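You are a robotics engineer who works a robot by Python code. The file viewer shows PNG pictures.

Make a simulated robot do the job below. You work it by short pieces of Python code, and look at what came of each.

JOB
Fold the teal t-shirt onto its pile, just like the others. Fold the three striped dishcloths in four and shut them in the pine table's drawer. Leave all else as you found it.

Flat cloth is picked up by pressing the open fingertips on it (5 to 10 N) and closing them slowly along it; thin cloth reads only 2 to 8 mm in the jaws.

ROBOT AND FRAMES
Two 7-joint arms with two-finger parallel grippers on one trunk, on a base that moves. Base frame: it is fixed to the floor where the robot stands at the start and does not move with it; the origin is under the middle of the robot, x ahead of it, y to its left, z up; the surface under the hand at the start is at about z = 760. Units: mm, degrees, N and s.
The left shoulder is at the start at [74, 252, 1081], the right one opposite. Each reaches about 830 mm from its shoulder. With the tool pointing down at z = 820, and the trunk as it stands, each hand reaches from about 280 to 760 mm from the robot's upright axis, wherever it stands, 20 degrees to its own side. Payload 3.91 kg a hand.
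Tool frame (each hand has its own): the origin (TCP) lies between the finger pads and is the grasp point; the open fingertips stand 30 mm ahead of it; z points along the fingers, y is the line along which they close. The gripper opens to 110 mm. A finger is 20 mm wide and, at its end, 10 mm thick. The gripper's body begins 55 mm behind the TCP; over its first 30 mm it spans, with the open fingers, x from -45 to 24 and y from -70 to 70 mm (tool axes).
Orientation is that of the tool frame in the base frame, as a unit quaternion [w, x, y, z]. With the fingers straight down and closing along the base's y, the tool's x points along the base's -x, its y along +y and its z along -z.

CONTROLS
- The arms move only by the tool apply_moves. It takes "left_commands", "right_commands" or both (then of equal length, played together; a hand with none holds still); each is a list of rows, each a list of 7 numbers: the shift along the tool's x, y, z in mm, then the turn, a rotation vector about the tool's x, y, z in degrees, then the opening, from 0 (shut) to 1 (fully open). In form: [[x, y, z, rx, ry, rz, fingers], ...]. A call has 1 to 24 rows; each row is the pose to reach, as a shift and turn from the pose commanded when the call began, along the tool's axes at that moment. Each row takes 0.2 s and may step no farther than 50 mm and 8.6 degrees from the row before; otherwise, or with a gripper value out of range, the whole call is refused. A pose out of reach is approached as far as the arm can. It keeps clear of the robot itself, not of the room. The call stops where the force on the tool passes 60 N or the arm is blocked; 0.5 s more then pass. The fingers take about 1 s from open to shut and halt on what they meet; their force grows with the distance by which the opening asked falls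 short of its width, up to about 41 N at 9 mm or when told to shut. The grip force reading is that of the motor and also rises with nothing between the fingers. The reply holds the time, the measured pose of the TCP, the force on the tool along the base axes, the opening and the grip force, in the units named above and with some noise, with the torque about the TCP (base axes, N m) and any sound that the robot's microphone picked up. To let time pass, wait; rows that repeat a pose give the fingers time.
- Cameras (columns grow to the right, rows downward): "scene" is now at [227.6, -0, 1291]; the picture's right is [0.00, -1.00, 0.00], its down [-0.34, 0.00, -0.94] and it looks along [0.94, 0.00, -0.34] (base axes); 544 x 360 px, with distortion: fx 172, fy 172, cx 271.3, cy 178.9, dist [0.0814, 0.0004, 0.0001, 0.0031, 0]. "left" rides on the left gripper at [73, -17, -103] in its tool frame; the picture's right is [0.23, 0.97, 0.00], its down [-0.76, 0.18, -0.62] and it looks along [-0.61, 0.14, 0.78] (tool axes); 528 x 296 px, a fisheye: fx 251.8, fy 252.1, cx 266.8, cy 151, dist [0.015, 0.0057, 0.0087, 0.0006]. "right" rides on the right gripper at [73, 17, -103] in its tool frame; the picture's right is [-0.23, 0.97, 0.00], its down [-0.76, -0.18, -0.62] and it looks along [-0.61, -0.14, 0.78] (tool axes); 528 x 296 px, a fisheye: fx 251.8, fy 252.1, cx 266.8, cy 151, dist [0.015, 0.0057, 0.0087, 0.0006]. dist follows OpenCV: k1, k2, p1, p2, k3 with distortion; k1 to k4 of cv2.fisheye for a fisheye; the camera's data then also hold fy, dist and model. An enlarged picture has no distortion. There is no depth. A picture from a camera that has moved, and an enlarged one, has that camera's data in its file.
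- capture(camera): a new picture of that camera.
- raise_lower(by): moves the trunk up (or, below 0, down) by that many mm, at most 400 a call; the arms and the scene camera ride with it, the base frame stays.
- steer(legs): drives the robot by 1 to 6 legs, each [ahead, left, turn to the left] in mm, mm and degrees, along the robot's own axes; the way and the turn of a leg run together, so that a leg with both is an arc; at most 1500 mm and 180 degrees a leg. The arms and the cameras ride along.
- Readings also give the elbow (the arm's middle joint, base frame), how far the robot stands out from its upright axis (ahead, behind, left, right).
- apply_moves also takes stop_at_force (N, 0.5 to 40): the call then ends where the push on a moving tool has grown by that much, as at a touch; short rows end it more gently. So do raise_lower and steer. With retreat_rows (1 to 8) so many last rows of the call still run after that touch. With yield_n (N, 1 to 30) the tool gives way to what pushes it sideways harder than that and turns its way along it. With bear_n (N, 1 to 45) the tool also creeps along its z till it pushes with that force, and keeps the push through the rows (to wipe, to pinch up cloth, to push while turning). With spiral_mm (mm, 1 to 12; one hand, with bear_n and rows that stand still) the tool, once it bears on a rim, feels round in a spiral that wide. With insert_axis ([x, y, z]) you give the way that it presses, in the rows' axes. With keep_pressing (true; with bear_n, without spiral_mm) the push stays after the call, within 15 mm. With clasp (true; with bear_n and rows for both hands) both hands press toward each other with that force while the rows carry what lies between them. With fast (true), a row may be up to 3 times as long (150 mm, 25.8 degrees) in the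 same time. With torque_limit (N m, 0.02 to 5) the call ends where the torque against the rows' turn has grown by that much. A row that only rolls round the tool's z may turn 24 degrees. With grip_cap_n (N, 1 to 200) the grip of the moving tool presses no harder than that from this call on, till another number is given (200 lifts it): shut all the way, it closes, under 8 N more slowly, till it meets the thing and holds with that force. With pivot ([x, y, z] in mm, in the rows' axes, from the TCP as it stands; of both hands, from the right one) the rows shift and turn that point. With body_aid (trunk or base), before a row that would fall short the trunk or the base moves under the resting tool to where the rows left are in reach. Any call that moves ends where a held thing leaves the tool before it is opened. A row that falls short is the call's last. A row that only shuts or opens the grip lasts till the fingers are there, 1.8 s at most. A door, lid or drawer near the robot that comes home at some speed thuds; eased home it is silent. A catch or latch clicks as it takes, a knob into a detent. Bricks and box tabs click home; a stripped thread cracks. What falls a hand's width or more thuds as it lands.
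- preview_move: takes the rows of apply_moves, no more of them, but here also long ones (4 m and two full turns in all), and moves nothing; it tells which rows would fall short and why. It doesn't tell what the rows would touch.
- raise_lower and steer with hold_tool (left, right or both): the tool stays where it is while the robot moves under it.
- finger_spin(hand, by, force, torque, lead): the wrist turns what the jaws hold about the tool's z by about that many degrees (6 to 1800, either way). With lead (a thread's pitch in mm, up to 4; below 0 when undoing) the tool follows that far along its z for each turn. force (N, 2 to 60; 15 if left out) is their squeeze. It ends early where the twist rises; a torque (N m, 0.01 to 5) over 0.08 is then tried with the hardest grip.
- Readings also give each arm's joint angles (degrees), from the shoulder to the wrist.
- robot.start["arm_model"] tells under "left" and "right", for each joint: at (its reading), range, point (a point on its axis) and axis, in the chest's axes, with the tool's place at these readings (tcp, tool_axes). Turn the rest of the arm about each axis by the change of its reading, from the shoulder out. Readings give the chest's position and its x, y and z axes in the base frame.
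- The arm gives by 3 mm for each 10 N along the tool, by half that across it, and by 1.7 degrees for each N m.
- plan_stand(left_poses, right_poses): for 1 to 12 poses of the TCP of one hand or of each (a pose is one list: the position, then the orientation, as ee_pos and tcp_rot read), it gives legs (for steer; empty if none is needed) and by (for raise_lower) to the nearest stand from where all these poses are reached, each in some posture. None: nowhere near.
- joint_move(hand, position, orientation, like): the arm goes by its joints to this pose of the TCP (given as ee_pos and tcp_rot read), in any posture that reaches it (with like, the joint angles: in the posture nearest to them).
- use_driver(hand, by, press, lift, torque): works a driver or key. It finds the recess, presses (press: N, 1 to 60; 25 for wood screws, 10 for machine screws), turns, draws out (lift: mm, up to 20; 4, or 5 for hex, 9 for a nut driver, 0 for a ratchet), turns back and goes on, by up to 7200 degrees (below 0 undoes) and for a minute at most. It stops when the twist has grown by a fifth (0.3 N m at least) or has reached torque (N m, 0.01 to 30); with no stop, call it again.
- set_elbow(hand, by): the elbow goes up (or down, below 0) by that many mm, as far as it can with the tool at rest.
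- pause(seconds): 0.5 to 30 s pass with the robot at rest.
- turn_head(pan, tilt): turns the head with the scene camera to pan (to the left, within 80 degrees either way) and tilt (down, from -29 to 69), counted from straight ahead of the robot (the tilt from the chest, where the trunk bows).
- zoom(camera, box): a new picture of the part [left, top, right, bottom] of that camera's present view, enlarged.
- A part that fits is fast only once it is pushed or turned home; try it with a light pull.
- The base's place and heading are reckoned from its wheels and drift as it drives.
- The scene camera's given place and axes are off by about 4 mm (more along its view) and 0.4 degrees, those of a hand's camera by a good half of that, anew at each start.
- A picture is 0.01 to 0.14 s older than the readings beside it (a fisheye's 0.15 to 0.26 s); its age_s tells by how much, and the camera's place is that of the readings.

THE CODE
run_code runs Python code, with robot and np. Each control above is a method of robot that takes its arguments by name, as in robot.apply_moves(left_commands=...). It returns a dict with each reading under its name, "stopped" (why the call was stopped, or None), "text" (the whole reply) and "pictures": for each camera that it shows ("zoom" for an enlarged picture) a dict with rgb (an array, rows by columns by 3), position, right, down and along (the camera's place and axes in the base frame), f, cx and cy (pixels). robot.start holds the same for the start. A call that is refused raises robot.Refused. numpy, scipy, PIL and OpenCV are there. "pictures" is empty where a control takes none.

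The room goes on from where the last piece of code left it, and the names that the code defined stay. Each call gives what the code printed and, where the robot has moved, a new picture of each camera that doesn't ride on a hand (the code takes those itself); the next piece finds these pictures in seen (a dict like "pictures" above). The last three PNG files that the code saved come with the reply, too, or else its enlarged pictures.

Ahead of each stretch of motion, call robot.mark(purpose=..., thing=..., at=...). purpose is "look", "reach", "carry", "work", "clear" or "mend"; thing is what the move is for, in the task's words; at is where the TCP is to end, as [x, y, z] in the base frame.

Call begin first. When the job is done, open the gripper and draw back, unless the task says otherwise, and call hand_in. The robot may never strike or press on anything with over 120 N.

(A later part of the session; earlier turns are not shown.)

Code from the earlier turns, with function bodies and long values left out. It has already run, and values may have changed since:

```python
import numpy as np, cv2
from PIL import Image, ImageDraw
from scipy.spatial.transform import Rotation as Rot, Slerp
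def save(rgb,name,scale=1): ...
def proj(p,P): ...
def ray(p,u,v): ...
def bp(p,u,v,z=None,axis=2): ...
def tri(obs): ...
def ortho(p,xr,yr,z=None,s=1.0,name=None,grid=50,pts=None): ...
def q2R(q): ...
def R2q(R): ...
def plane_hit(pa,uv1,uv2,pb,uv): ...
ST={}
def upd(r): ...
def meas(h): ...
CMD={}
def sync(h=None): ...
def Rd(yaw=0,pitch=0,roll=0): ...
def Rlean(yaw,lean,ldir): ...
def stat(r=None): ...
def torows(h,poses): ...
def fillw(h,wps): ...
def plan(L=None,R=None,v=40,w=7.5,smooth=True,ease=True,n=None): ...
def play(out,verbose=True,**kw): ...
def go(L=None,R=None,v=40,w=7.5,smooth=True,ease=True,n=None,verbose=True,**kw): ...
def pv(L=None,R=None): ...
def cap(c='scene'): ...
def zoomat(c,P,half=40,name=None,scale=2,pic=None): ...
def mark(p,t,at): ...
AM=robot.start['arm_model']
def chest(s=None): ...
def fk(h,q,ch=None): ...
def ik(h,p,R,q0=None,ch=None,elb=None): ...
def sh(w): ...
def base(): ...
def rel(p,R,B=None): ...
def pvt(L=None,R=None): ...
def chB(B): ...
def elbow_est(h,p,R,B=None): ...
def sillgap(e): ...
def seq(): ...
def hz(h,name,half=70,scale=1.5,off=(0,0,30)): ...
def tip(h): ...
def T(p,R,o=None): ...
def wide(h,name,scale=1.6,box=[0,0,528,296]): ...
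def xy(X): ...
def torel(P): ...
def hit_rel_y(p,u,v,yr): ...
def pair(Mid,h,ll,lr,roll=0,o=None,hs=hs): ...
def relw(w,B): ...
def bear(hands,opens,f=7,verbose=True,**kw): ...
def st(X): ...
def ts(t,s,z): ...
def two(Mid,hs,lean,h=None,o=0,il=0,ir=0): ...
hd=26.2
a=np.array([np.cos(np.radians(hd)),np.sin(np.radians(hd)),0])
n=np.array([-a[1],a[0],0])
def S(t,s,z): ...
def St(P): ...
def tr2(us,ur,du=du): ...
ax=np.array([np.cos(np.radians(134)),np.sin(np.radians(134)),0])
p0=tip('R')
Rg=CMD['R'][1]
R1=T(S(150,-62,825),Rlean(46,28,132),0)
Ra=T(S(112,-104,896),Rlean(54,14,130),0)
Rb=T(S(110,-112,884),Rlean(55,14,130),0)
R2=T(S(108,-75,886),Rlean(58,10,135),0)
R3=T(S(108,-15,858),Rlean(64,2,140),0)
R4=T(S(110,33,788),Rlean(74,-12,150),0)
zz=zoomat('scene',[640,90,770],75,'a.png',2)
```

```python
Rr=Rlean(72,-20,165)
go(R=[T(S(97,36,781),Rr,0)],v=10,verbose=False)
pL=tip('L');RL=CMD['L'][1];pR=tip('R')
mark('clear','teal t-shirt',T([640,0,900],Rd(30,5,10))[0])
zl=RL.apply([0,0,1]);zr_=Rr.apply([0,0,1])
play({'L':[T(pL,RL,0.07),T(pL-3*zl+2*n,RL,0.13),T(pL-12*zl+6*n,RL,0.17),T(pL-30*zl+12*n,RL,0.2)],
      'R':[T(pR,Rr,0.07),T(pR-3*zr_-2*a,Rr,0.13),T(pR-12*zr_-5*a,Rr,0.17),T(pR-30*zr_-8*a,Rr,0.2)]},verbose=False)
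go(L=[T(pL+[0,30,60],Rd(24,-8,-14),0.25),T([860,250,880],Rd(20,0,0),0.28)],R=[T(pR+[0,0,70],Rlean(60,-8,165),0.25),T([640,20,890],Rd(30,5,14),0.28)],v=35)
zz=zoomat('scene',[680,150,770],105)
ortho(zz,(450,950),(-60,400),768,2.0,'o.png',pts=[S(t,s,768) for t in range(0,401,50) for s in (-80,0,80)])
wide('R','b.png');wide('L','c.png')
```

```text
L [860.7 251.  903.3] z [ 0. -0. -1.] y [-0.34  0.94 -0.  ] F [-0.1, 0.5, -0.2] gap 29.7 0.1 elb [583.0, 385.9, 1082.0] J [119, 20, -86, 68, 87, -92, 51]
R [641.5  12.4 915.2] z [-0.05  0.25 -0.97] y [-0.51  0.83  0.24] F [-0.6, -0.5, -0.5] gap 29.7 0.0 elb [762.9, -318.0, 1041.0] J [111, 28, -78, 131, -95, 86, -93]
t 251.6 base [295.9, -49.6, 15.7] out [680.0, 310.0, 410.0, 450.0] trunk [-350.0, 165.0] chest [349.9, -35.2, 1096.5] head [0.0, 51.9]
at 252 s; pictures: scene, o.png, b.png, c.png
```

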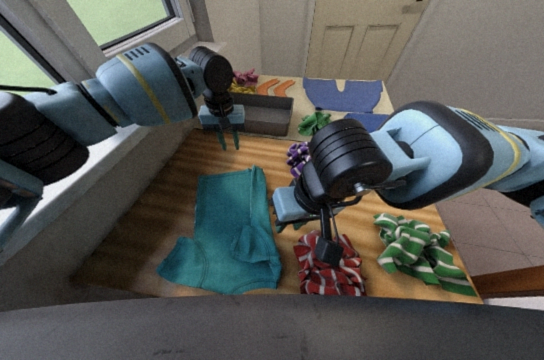

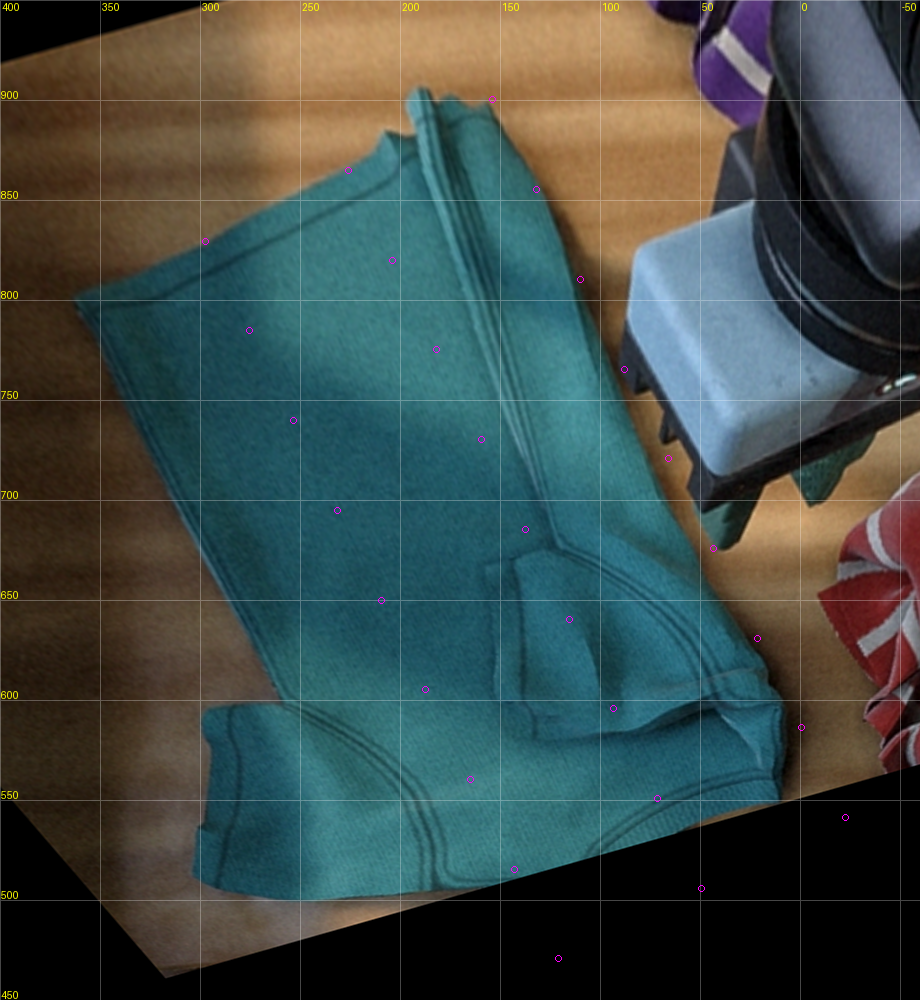

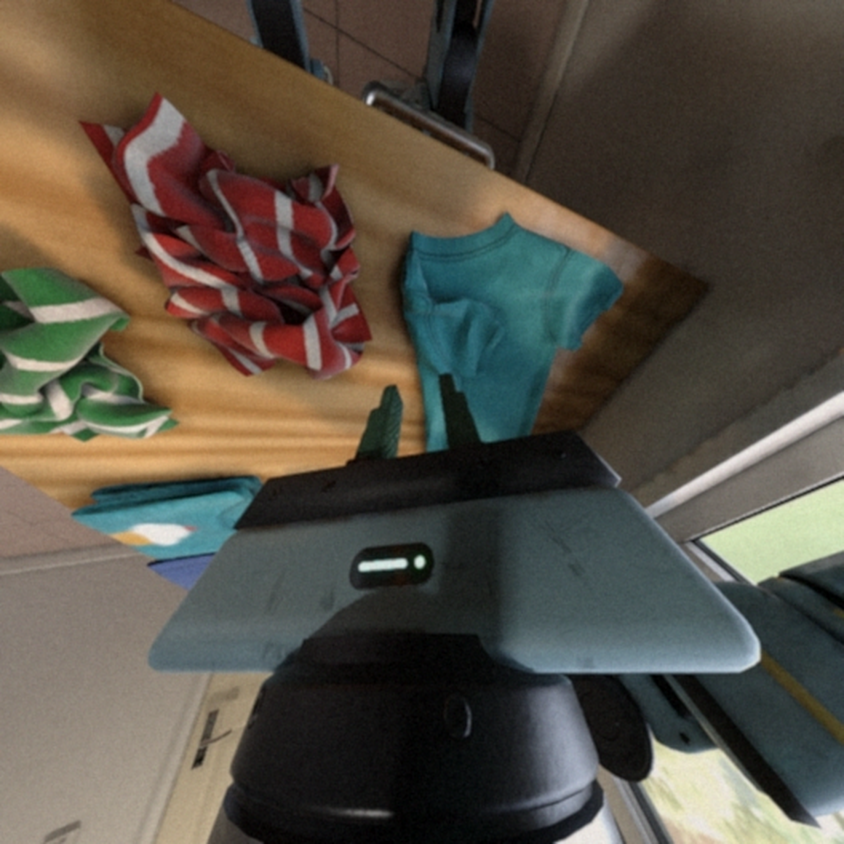

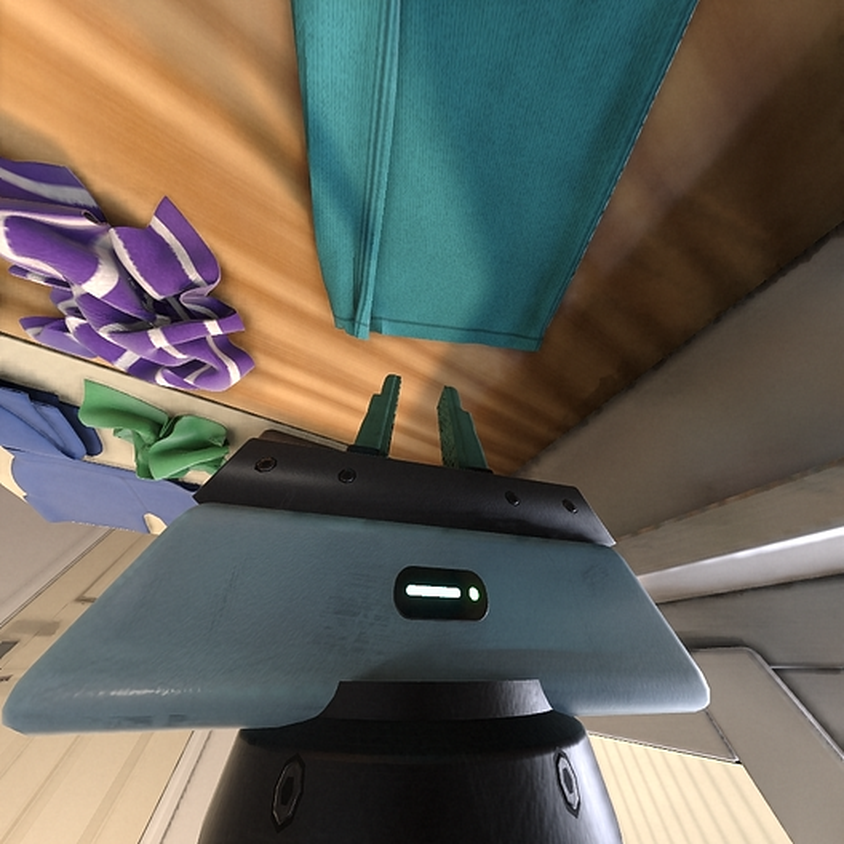

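```python
zs=zoomat('scene',[560,250,765],50,'a.png',2)
ortho(zs,(470,640),(160,330),765,5,'o.png',grid=20)
zs2=zoomat('scene',[810,330,765],30)
ortho(zs2,(740,870),(270,400),765,6,'o2.png',grid=20)
def chk(B,Ls,Rs):
    out=[]
    for h,W in (('L',Ls),('R',Rs)):
        for w in W:
            e,d=elbow_est(h,w[0],w[1],B);Wr=w[0]-w[1].apply([0,0,190]);rl=Rot.from_euler('z',-B[2],degrees=True).apply(Wr-[B[0],B[1],0])
            out.append(f"{h} d{d:.0f} w({rl[0]:.0f},{rl[1]:.0f})"+(f" sg{sillgap(e):.0f}" if h=='L' else ''))
    print(B,' | '.join(out))
Ls=[T(S(388,146,770),Rd(26,5,0)),T(S(388,88,825),Rd(26,3,-5)),T(S(388,38,782),Rd(26,5,-15))]
Rs=[T([528,298,767],Rlean(-4,10,86)),T(S(125,88,895),Rlean(26,15,116)),T(S(128,-35,785),Rlean(57,30,147))]
for B in [(258,-55,28),(265,-40,30),(270,-30,30),(275,-45,32),(280,-60,32)]:
    chk(B,Ls,Rs)
    print('   ',pvt(L=[relw(w,B) for w in Ls],R=[relw(w,B) for w in Rs]))
```

```text
(258, -55, 28) L d595 w(641,110) sg81 | L d605 w(648,71) sg122 | L d607 w(640,58) sg109 | R d522 w(384,153) | R d410 w(393,3) | R d401 w(447,-158)
    every row is in reach
(265, -40, 30) L d593 w(631,78) sg78 | L d604 w(636,38) sg118 | L d607 w(628,26) sg105 | R d499 w(376,130) | R d385 w(380,-20) | R d378 w(428,-183)
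    every row is in reach
(270, -30, 30) L d586 w(622,72) sg74 | L d598 w(627,32) sg111 | L d601 w(619,20) sg96 | R d488 w(366,124) | R d374 w(370,-26) | R d368 w(418,-190)
    every row is in reach
(275, -45, 32) L d594 w(628,65) sg80 | L d604 w(631,26) sg120 | L d607 w(623,14) sg107 | R d495 w(374,126) | R d377 w(373,-24) | R d366 w(415,-189)
    every row is in reach
(280, -60, 32) L d593 w(631,81) sg83 | L d602 w(635,41) sg123 | L d605 w(627,29) sg110 | R d509 w(378,142) | R d390 w(377,-8) | R d372 w(419,-173)
    every row is in reach
at 252 s; pictures: scene, a.png, o.png, o2.png
```

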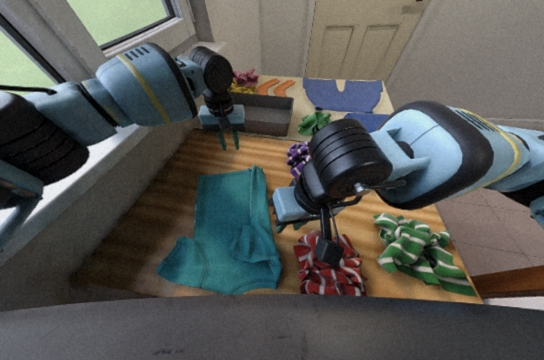

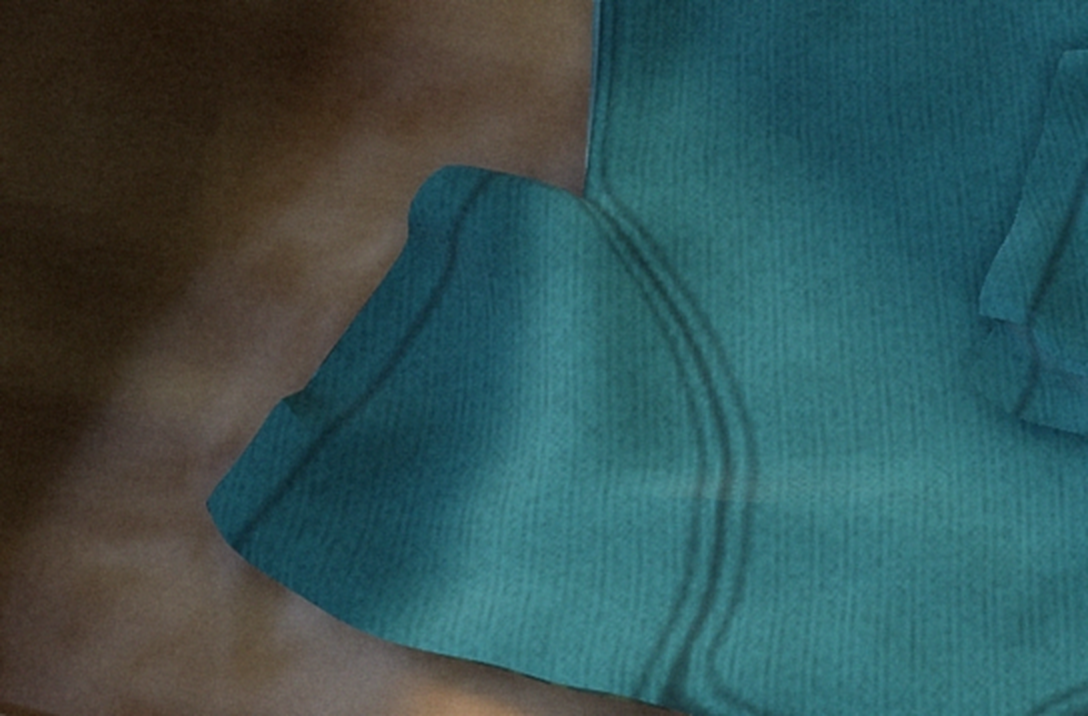

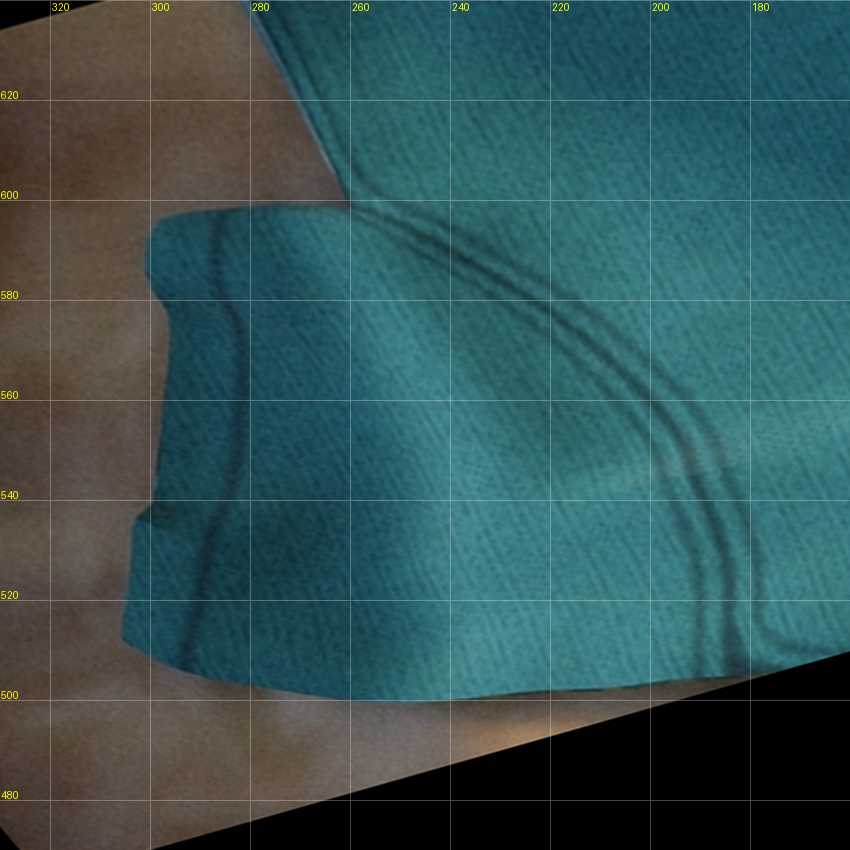

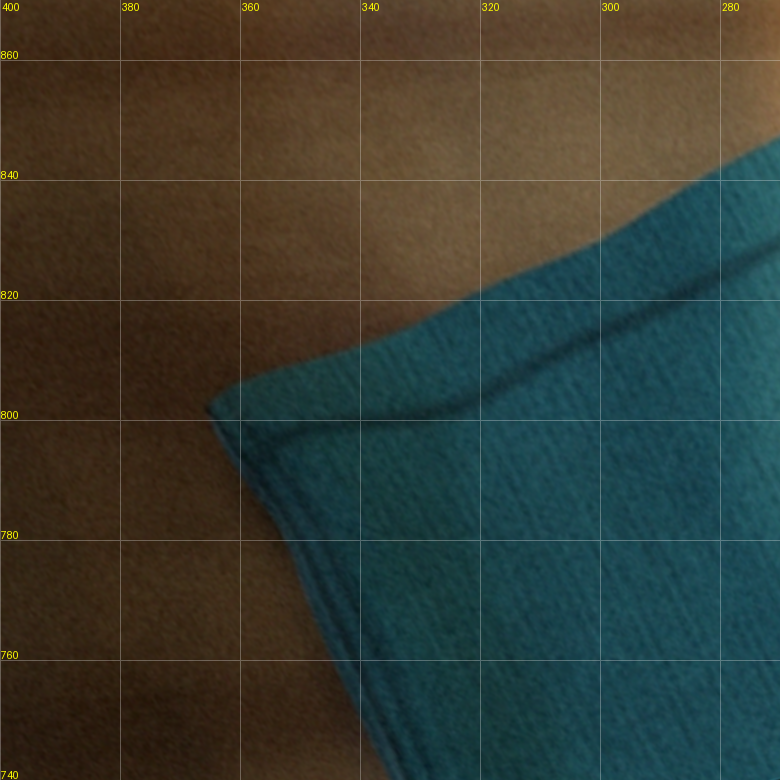

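```python
B=(262,-52,29)
preL=T(S(386,130,835),Rd(26,4,0),0.24);preR=T([530,285,835],Rlean(-4,10,86),0.26)
chk(B,[preL],[preR]);print(pvt(L=[relw(preL,B)],R=[relw(preR,B)]))
mark('reach','t-shirt second cuff and hem corner',preR[0])
r=go(L=[relw(preL,B)],R=[relw(preR,B)],v=42)
def drive(B,**kw):
    b,hb=base(); T2=Rot.from_euler('z',-(hb+B[2])/2,degrees=True).apply(np.array([B[0],B[1],0])-b)
    r=upd(robot.steer(legs=[[float(T2[0]),float(T2[1]),float(B[2]-hb)]],**kw)); sync(); stat(r); return r
if not r['bad']:
    drive(B);print(sillgap(np.array(ST['left_elbow'])))
    zl=hz('L','a.png',110,1.7,off=(-10,0,70));zr=hz('R','b.png',110,1.7,off=(-10,0,70))
    ortho(zl,(720,860),(280,420),765,4,'o2.png',grid=20);ortho(zr,(470,620),(220,360),765,4,'o.png',grid=20)
    A=Image.open('o.png');Bm=Image.open('o2.png');C=Image.new('RGB',(A.width+Bm.width+10,max(A.height,Bm.height)));C.paste(A,(0,0));C.paste(Bm,(A.width+10,0));C.save('c.png')
```

```text
(262, -52, 29) L d592 w(639,82) sg114 | R d492 w(377,133)
every row is in reach
L [902.9 205.8 858.6] z [ 0.07  0.01 -1.  ] y [-0.21  0.98 -0.  ] F [0.0, 0.1, 0.0] gap 26.7 0.1 elb [608.9, 331.1, 1059.3] J [115, 10, -87, 56, 82, -85, 42]
R [632.4 211.4 860.4] z [ 0.05  0.16 -0.99] y [0.29 0.94 0.17] F [-0.4, -0.2, -0.3] gap 29.7 0.0 elb [720.1, -111.0, 1019.0] J [108, -8, -85, 90, -108, 89, -49]
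t 253.7 base [295.9, -49.6, 15.7] out [700.0, 310.0, 350.0, 310.0] trunk [-350.0, 165.0] chest [349.8, -35.3, 1096.5] head [0.0, 51.9]
L [793.8 336.2 858.2] z [ 0.07  0.03 -1.  ] y [-0.43  0.9  -0.01] F [0.2, 0.3, -0.5] gap 26.7 0.1 elb [478.1, 389.9, 1059.0] J [115, 10, -87, 56, 82, -85, 42]
R [529.7 279.3 860.6] z [ 0.01  0.17 -0.99] y [0.06 0.98 0.17] F [-0.1, -0.5, -0.2] gap 29.7 0.0 elb [689.0, -13.8, 1018.8] J [108, -8, -85, 90, -108, 89, -49]
t 255.0 base [260.6, -54.9, 29.0] out [700.0, 310.0, 350.0, 320.0] trunk [-350.0, 164.0] chest [311.7, -26.1, 1096.4] head [0.0, 51.9]
105.10559048047827
at 255 s; pictures: scene, o2.png, o.png, c.png
```

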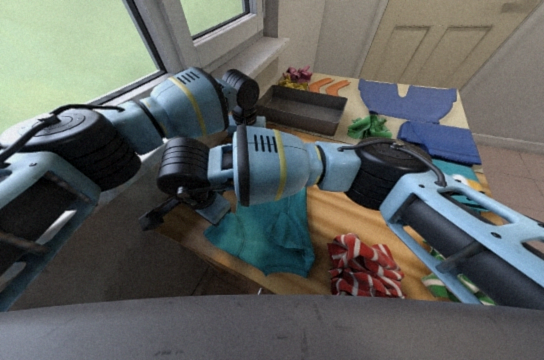

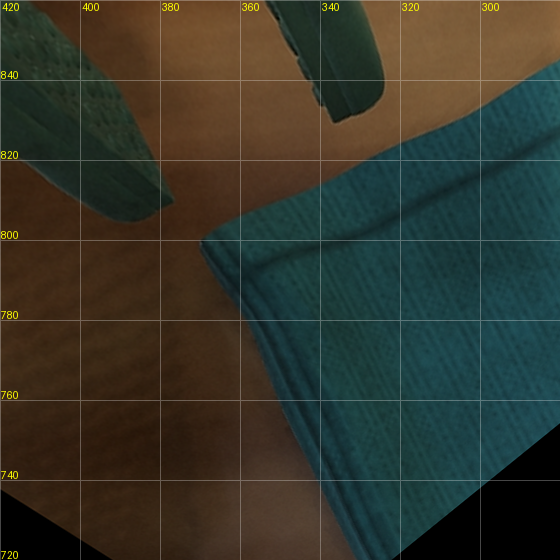

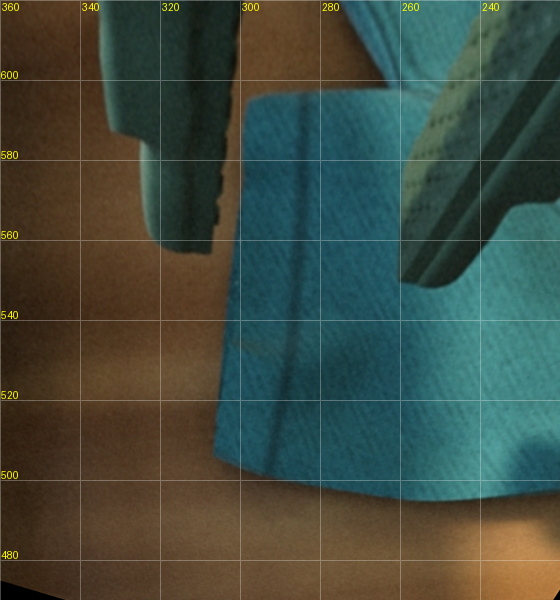

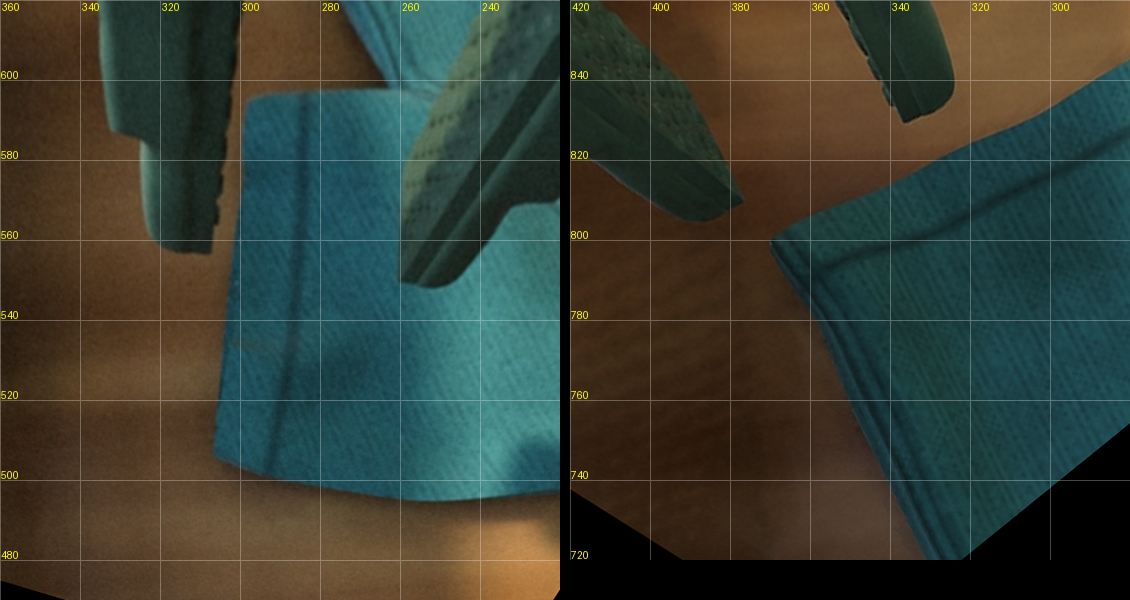

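```python
gL=T([782,355,776],Rd(27,0,0),0.24);gR=T([520,301,772],Rlean(-6,5,84),0.26)
print(pvt(L=[gL],R=[gR]));q,ep,ea,el=ik('L',gL[0],gL[1]);print(el,sillgap(el))
go(L=[gL],R=[gR],v=22,verbose=False)
print(sillgap(np.array(ST['left_elbow'])))
mark('work','pinch the t-shirt cuff and hem corner',gR[0])
bear('LR',{'L':[.24]*4+[.18,.12,.06,0,0],'R':[.26]*4+[.2,.13,.06,0,0]},5)
print(tip('L'),tip('R'))
hz('L','a.png',55,1.4);hz('R','b.png',55,1.4)
```

```text
every row is in reach
[ 477.24330139  385.69879184 1030.99519813] 82.15224221272464
79.65209115271236
L [781.1 354.8 796.7] z [ 0. -0. -1.] y [-0.46  0.89 -0.  ] F [0.7, -0.1, 3.6] gap 2.7 38.2 elb [476.1, 384.1, 1025.2] J [109, 9, -87, 49, 81, -83, 38]
R [518.9 299.1 793.9] z [ 0.01  0.09 -1.  ] y [0.1  0.99 0.09] F [-0.8, -1.6, 4.8] gap 2.1 41.3 elb [656.1, 7.0, 992.0] J [103, -14, -90, 78, -110, 86, -51]
t 258.9 base [260.3, -54.8, 29.0] out [700.0, 310.0, 340.0, 320.0] trunk [-350.0, 164.0] chest [310.2, -26.1, 1096.6] head [0.0, 51.9]
[781.17786691 354.70771529 769.70027   ] [519.12839987 301.41044384 767.0000059 ]
at 259 s; pictures: scene, a.png, b.png
```

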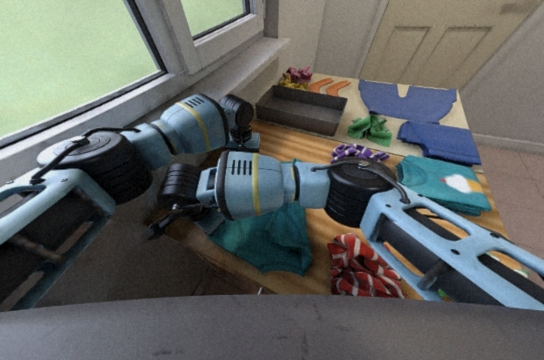

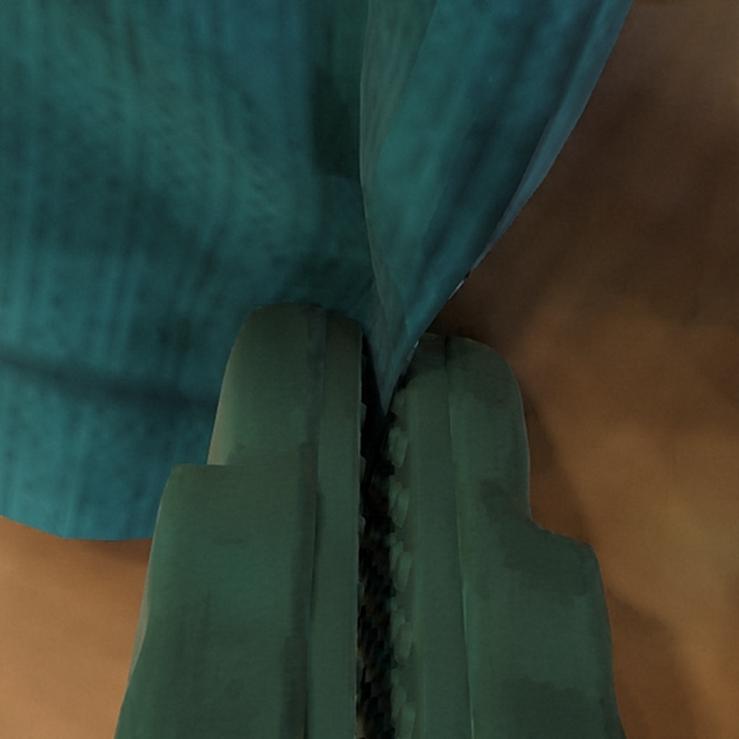

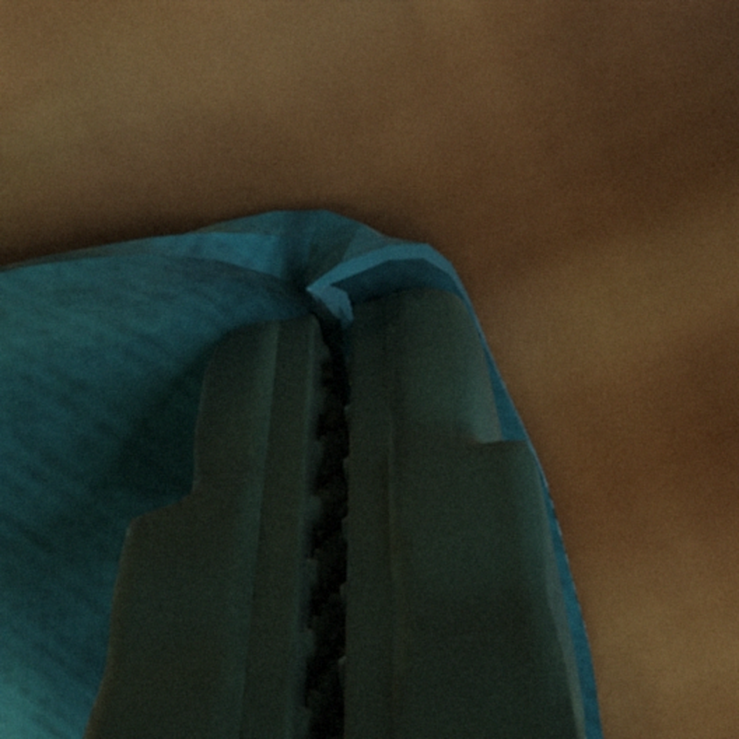

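```python
Ls=[T(S(384,128,797),Rd(27,0,-2),0),T(S(386,88,812),Rd(27,-1,-8),0),T(S(388,64,803),Rd(27,-2,-14),0),T(S(389,46,786),Rd(27,-4,-22),0)]
Rs=[T(S(122,168,838),Rlean(6,6,96),0),T(S(120,88,890),Rlean(26,4,116),0),T(S(119,20,852),Rlean(42,-6,132),0),T(S(119,-24,802),Rlean(55,-16,145),0)]
print(pvt(L=Ls,R=Rs))
for w in Ls: q,ep,ea,el=ik('L',w[0],w[1]);print(round(sillgap(el)),round(sillgap(elbow_est('L',w[0],w[1])[0])),end=' | ')
```

```text
every row is in reach
95 105 | 111 123 | 115 127 | 118 128 |
at 259 s; pictures: scene
```

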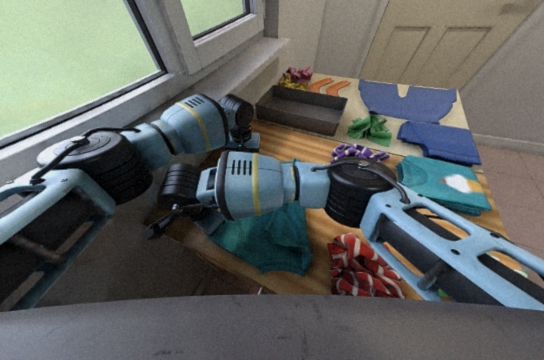

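```python
Ls=[T(S(384,128,797),Rd(27,2,0),0),T(S(386,88,812),Rd(27,6,4),0),T(S(388,64,803),Rd(27,12,11),0),T(S(389,46,787),Rd(27,18,18),0)]
Rs=[T(S(122,168,838),Rlean(6,8,96),0),T(S(120,88,890),Rlean(26,12,116),0),T(S(119,20,852),Rlean(42,22,132),0),T(S(119,-24,802),Rlean(55,32,145),0)]
t=pvt(L=Ls,R=Rs);print(t)
if 'every' in t:
    mark('work','fold the t-shirt second side over',Rs[-1][0])
    go(L=Ls,R=Rs,v=28)
    zz=zoomat('scene',[680,150,770],105)
    ortho(zz,(450,950),(-60,400),770,2.0,'o.png',pts=[S(t,s,768) for t in range(0,401,50) for s in (-80,0,80)])
    wide('R','b.png');wide('L','c.png')
```

```text
every row is in reach
L [831.1 251.5 808.4] z [ 0.12  0.42 -0.9 ] y [-0.51  0.8   0.3 ] F [-0.4, 0.8, 0.3] gap 2.7 37.7 elb [523.9, 278.0, 1035.1] J [112, -10, -97, 43, 63, -85, 59]
R [634.3  72.3 822.4] z [-0.43  0.31 -0.85] y [-0.69  0.49  0.53] F [-0.3, -0.7, -0.5] gap 1.8 41.1 elb [754.9, -292.0, 965.0] J [92, 41, -75, 118, -88, 71, -135]
t 262.3 base [260.3, -54.8, 29.0] out [670.0, 310.0, 320.0, 520.0] trunk [-350.0, 164.0] chest [310.6, -25.6, 1096.5] head [0.0, 51.9]
at 262 s; pictures: scene, o.png, b.png, c.png
```

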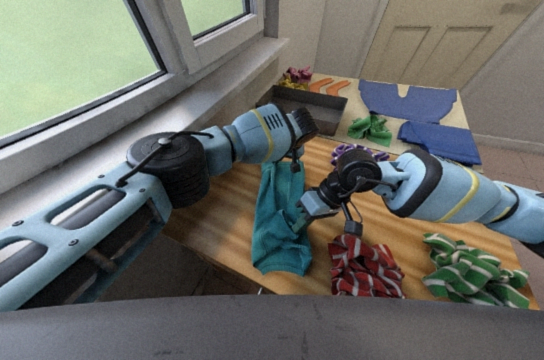

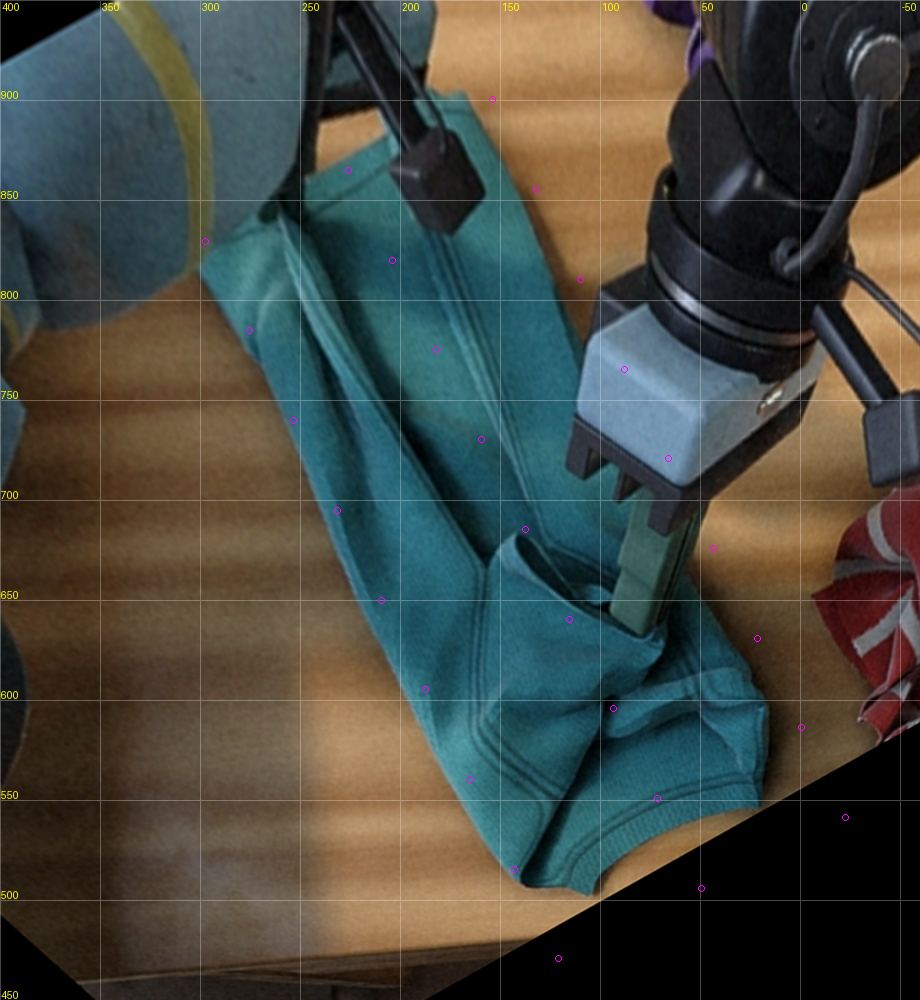

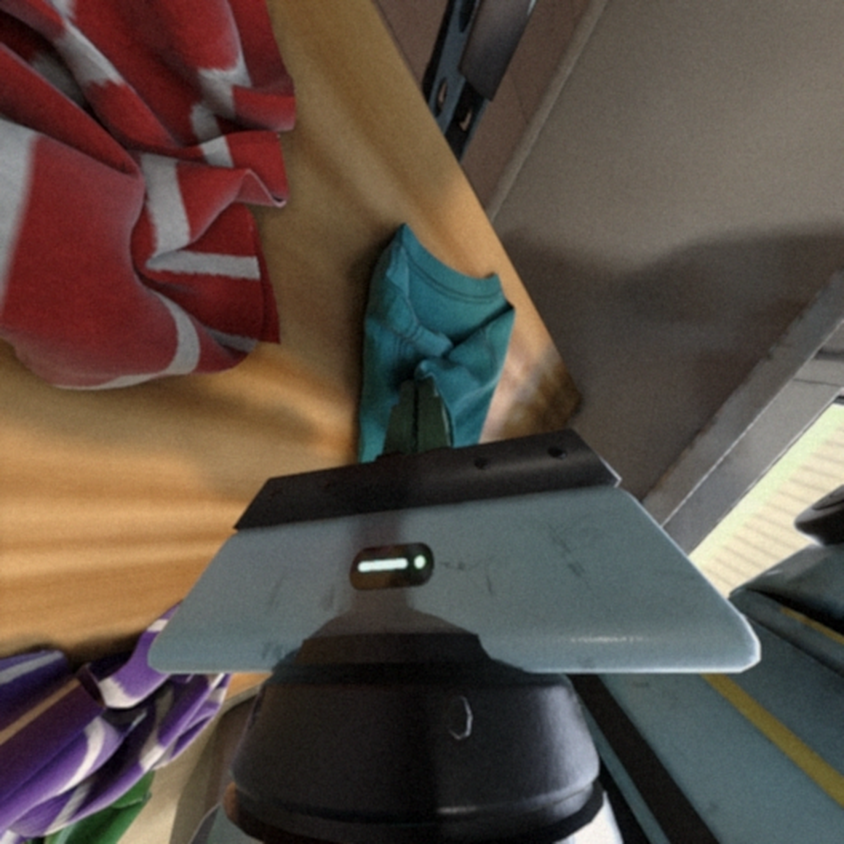

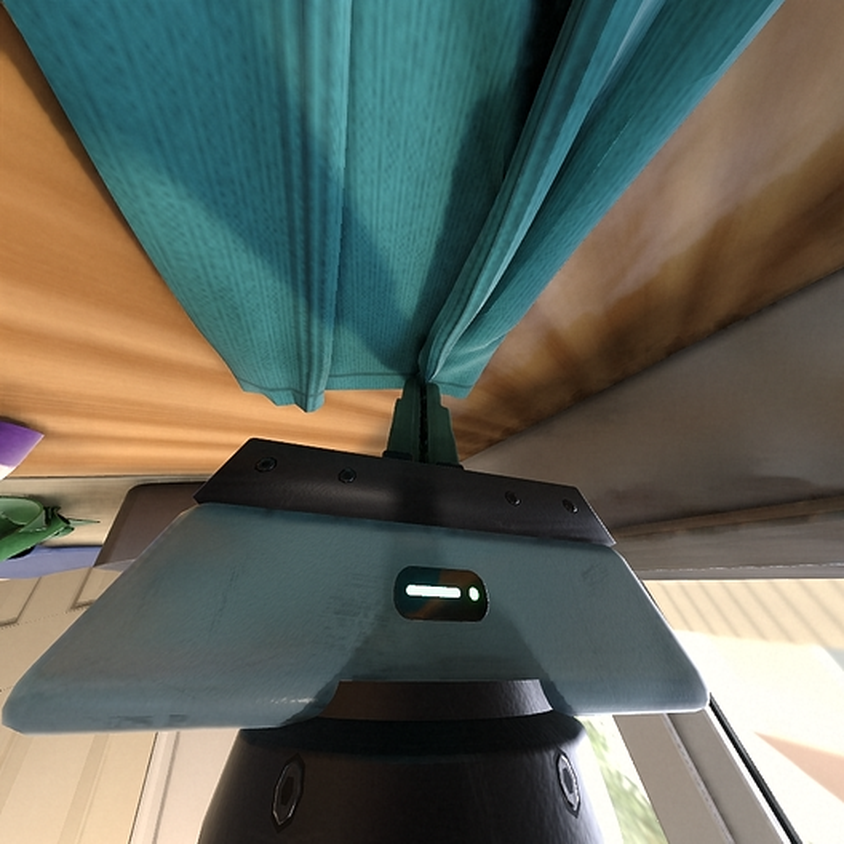

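```python
RL=CMD['L'][1];RR=Rlean(56,36,146)
go(L=[T(S(389,42,784),RL,0)],R=[T(S(117,-32,792),RR,0)],v=8,verbose=False)
pL=tip('L');pR=tip('R');zl=RL.apply([0,0,1]);zr_=RR.apply([0,0,1])
mark('clear','teal t-shirt',T([700,-20,900],Rd(30,5,10))[0])
play({'L':[T(pL,RL,0.07),T(pL-3*zl-2*n,RL,0.13),T(pL-12*zl-6*n,RL,0.17),T(pL-30*zl-12*n,RL,0.2)],
      'R':[T(pR,RR,0.07),T(pR-3*zr_-2*n,RR,0.13),T(pR-14*zr_-5*n,RR,0.17),T(pR-32*zr_-8*n,RR,0.2)]},verbose=False)
go(L=[T(S(380,40,850),Rd(15,14,10),0.28),T(S(375,75,880),Rd(-5,12,0),0.34)],R=[T(pR+[30,-30,60],Rlean(45,28,140),0.28),T(S(210,-130,890),Rlean(20,16,120),0.34)],v=35)
zz=zoomat('scene',[680,150,770],105)
ortho(zz,(450,950),(-60,400),770,2.0,'o.png',pts=[S(t,s,768) for t in range(0,401,50) for s in (-80,0,80)])
wide('R','b.png');wide('L','c.png')
```

```text
L [803.2 282.3 904.2] z [ 0.2  -0.01 -0.98] y [0.09 1.   0.01] F [0.0, 0.2, 0.2] gap 36.9 0.0 elb [475.9, 394.0, 1076.2] J [118, 10, -85, 66, 81, -82, 21]
R [755.   18.1 913.7] z [-0.14  0.24 -0.96] y [-0.32  0.91  0.27] F [-0.3, -0.8, -0.5] gap 36.6 0.1 elb [765.9, -331.0, 1038.9] J [106, 50, -71, 115, -87, 86, -106]
t 267.1 base [260.4, -54.8, 29.0] out [680.0, 310.0, 350.0, 560.0] trunk [-350.0, 164.0] chest [310.6, -25.9, 1096.8] head [0.0, 51.9]
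at 267 s; pictures: scene, o.png, b.png, c.png
```

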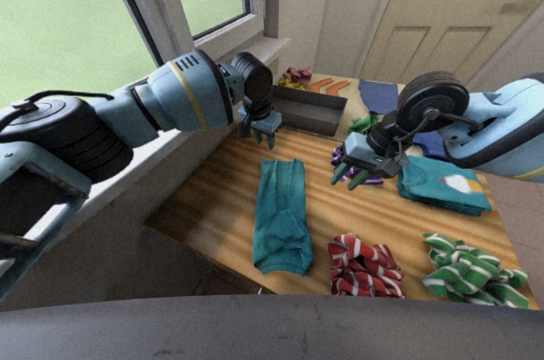

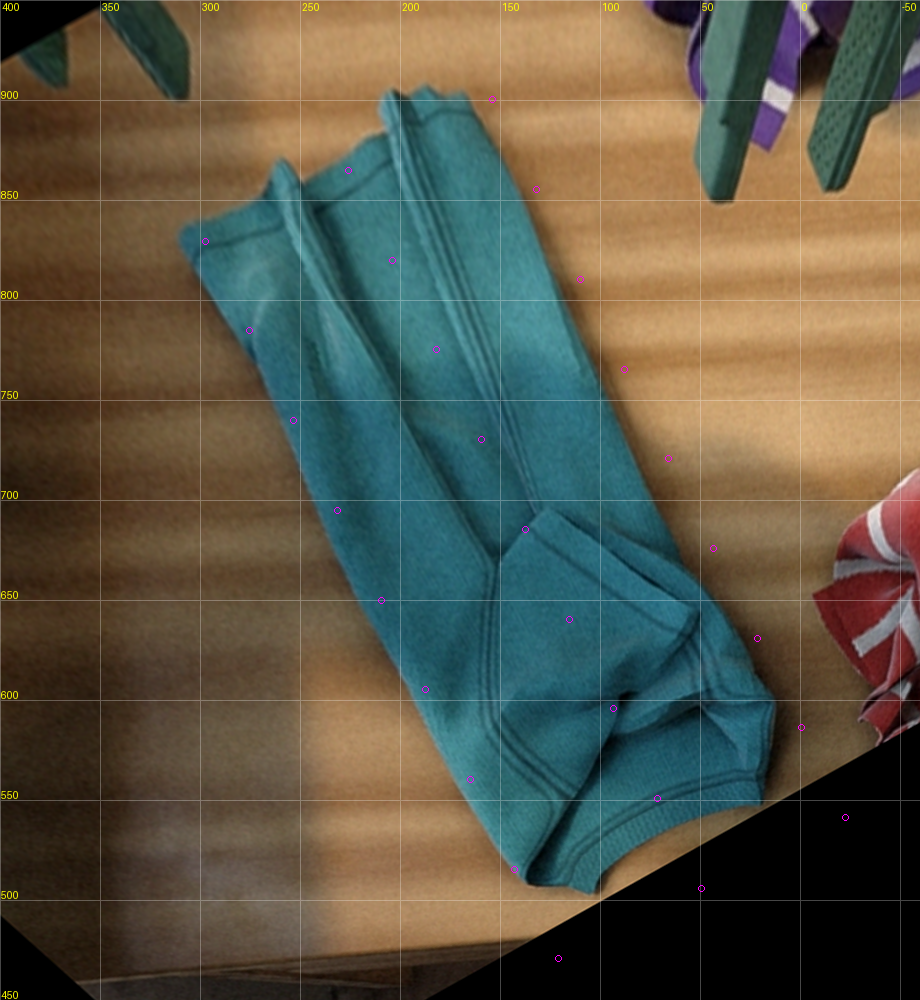

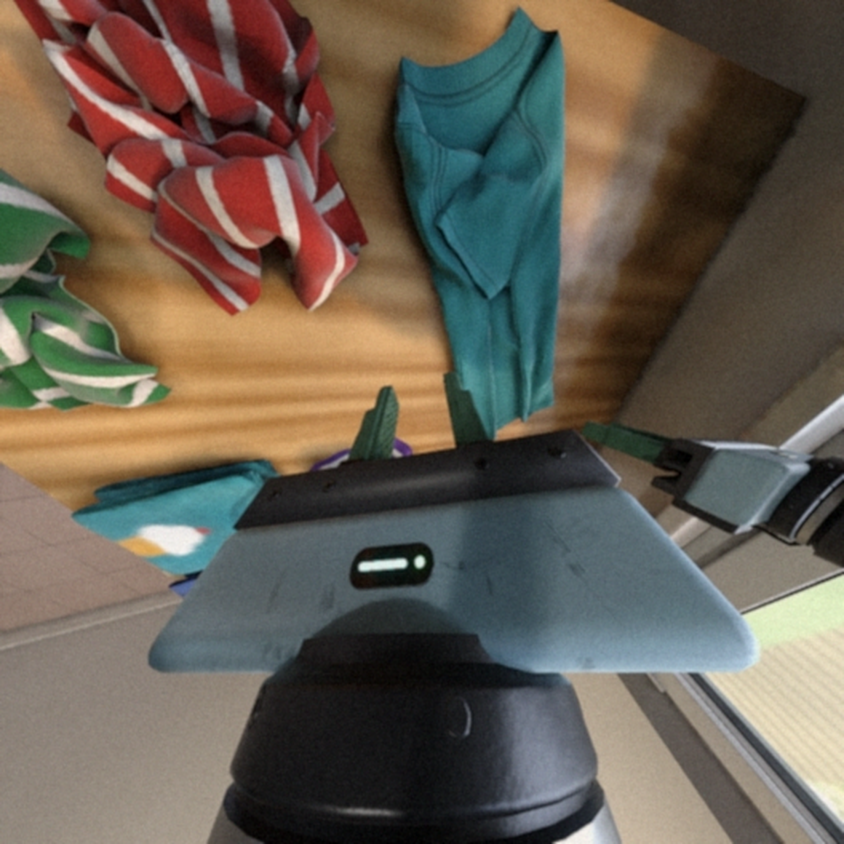

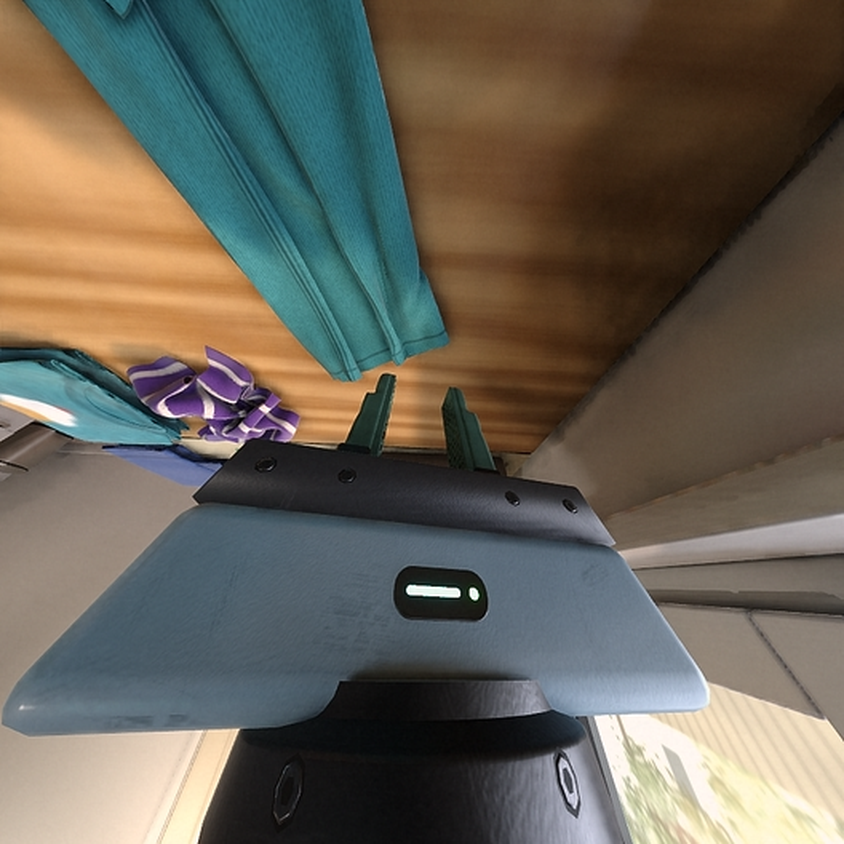

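```python
def Rv(yaw,v):
    v=np.asarray(v,float);l=np.degrees(np.arctan(np.hypot(v[0],v[1])));return Rlean(yaw,l,np.degrees(np.arctan2(v[1],v[0])))
tn=lambda d:np.tan(np.radians(d))
def Ran(yaw,la,ln,a_=None):
    a_=a if a_ is None else a_;n_=np.array([-a_[1],a_[0],0]);return Rv(yaw,tn(la)*a_+tn(ln)*n_)
def J7(h,p,R,B=None):
    e,d=elbow_est(h,p,R,B);W=p-R.apply([0,0,190]);fh=np.degrees(np.arctan2(*(W-e)[[1,0]]));return fh
yL=hd-90;yR=hd-270
hemL=T(S(398,62,772),Ran(yL,8,-8),0.4);hemR=T(S(398,-50,772),Ran(yR,8,8),0.4)
cur=(260.4,-54.8,29)
chk(cur,[hemL],[hemR])
q,ep,ea,el=ik('R',hemR[0],hemR[1],q0=[110,10,-90,50,-80,80,130]);print(q.round(),ep,ea,el.round())
qL,ep,ea,el=ik('L',hemL[0],hemL[1]);print(qL.round(),ep,ea,el.round(),sillgap(el))
print(AM['right']['range'],AM['left']['range'])
rollw=[T(S(300,-110,880),Ran(y,8,12),0.4) for y in (-40,-120,-200)]
print(pvt(L=[T(S(380,80,870),Ran(yL,8,-8),0.4)]*3+[hemL],R=rollw+[hemR]))
B2=tuple(S(-420,5,0)[:2])+(27,);print(B2)
colL=T(S(38,58,775),Ran(yL,-6,-8),0.5);colR=T(S(32,-44,775),Ran(yR,-6,8),0.5)
chk(B2,[colL],[colR])
pr,Rr=rel(colR[0],colR[1],B2);q2,ep,ea,el=ik('R',pr,Rr,q0=q);print(q2.round(),ep,ea,el.round())
print(pvt(L=[T(S(380,80,870),Ran(yL,8,-8),0.4)]*3+[hemL,relw(colL,B2)],R=rollw+[hemR,relw(colR,B2)]))
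```

```text
(260.4, -54.8, 29) L d609 w(637,46) sg109 | R d575 w(629,-126)
[113.  18. -95.  64. -95.  69. 139.] 0.0010365320836204892 0.00022323301876061143 [ 766. -145. 1038.]
[110.   3. -89.  48.  82. -72. -48.] 0.0034269582657235646 0.000536451483805077 [ 495.  351. 1025.] 102.1543868622209
[[-66.0, 170.0], [-23.0, 147.0], [-147.0, 147.0], [2.0, 144.0], [-164.0, 164.0], [-115.0, 115.0], [-172.0, 172.0]] [[-66.0, 170.0], [-23.0, 147.0], [-147.0, 147.0], [2.0, 144.0], [-164.0, 164.0], [-115.0, 115.0], [-172.0, 172.0]]
right: row 3, 4 (row 3: joint 7 at its end (1 is at the shoulder); short by 0.0 mm and 81.0 degrees
(np.float64(126.79330481868541), np.float64(-131.89327167441274), 27)
(np.float64(126.79330481868541), np.float64(-131.89327167441274), 27) L d455 w(482,76) sg86 | R d441 w(473,-86)
[113.  27. -97. 104. -92.  75. 167.] 0.0014988834180031706 0.00023458794530889092 [ 777. -198. 1040.]
right: row 3, 4, 5 (row 3: joint 7 at its end (1 is at the shoulder); short by 0.0 mm and 81.0 degrees
at 267 s; pictures: scene
```

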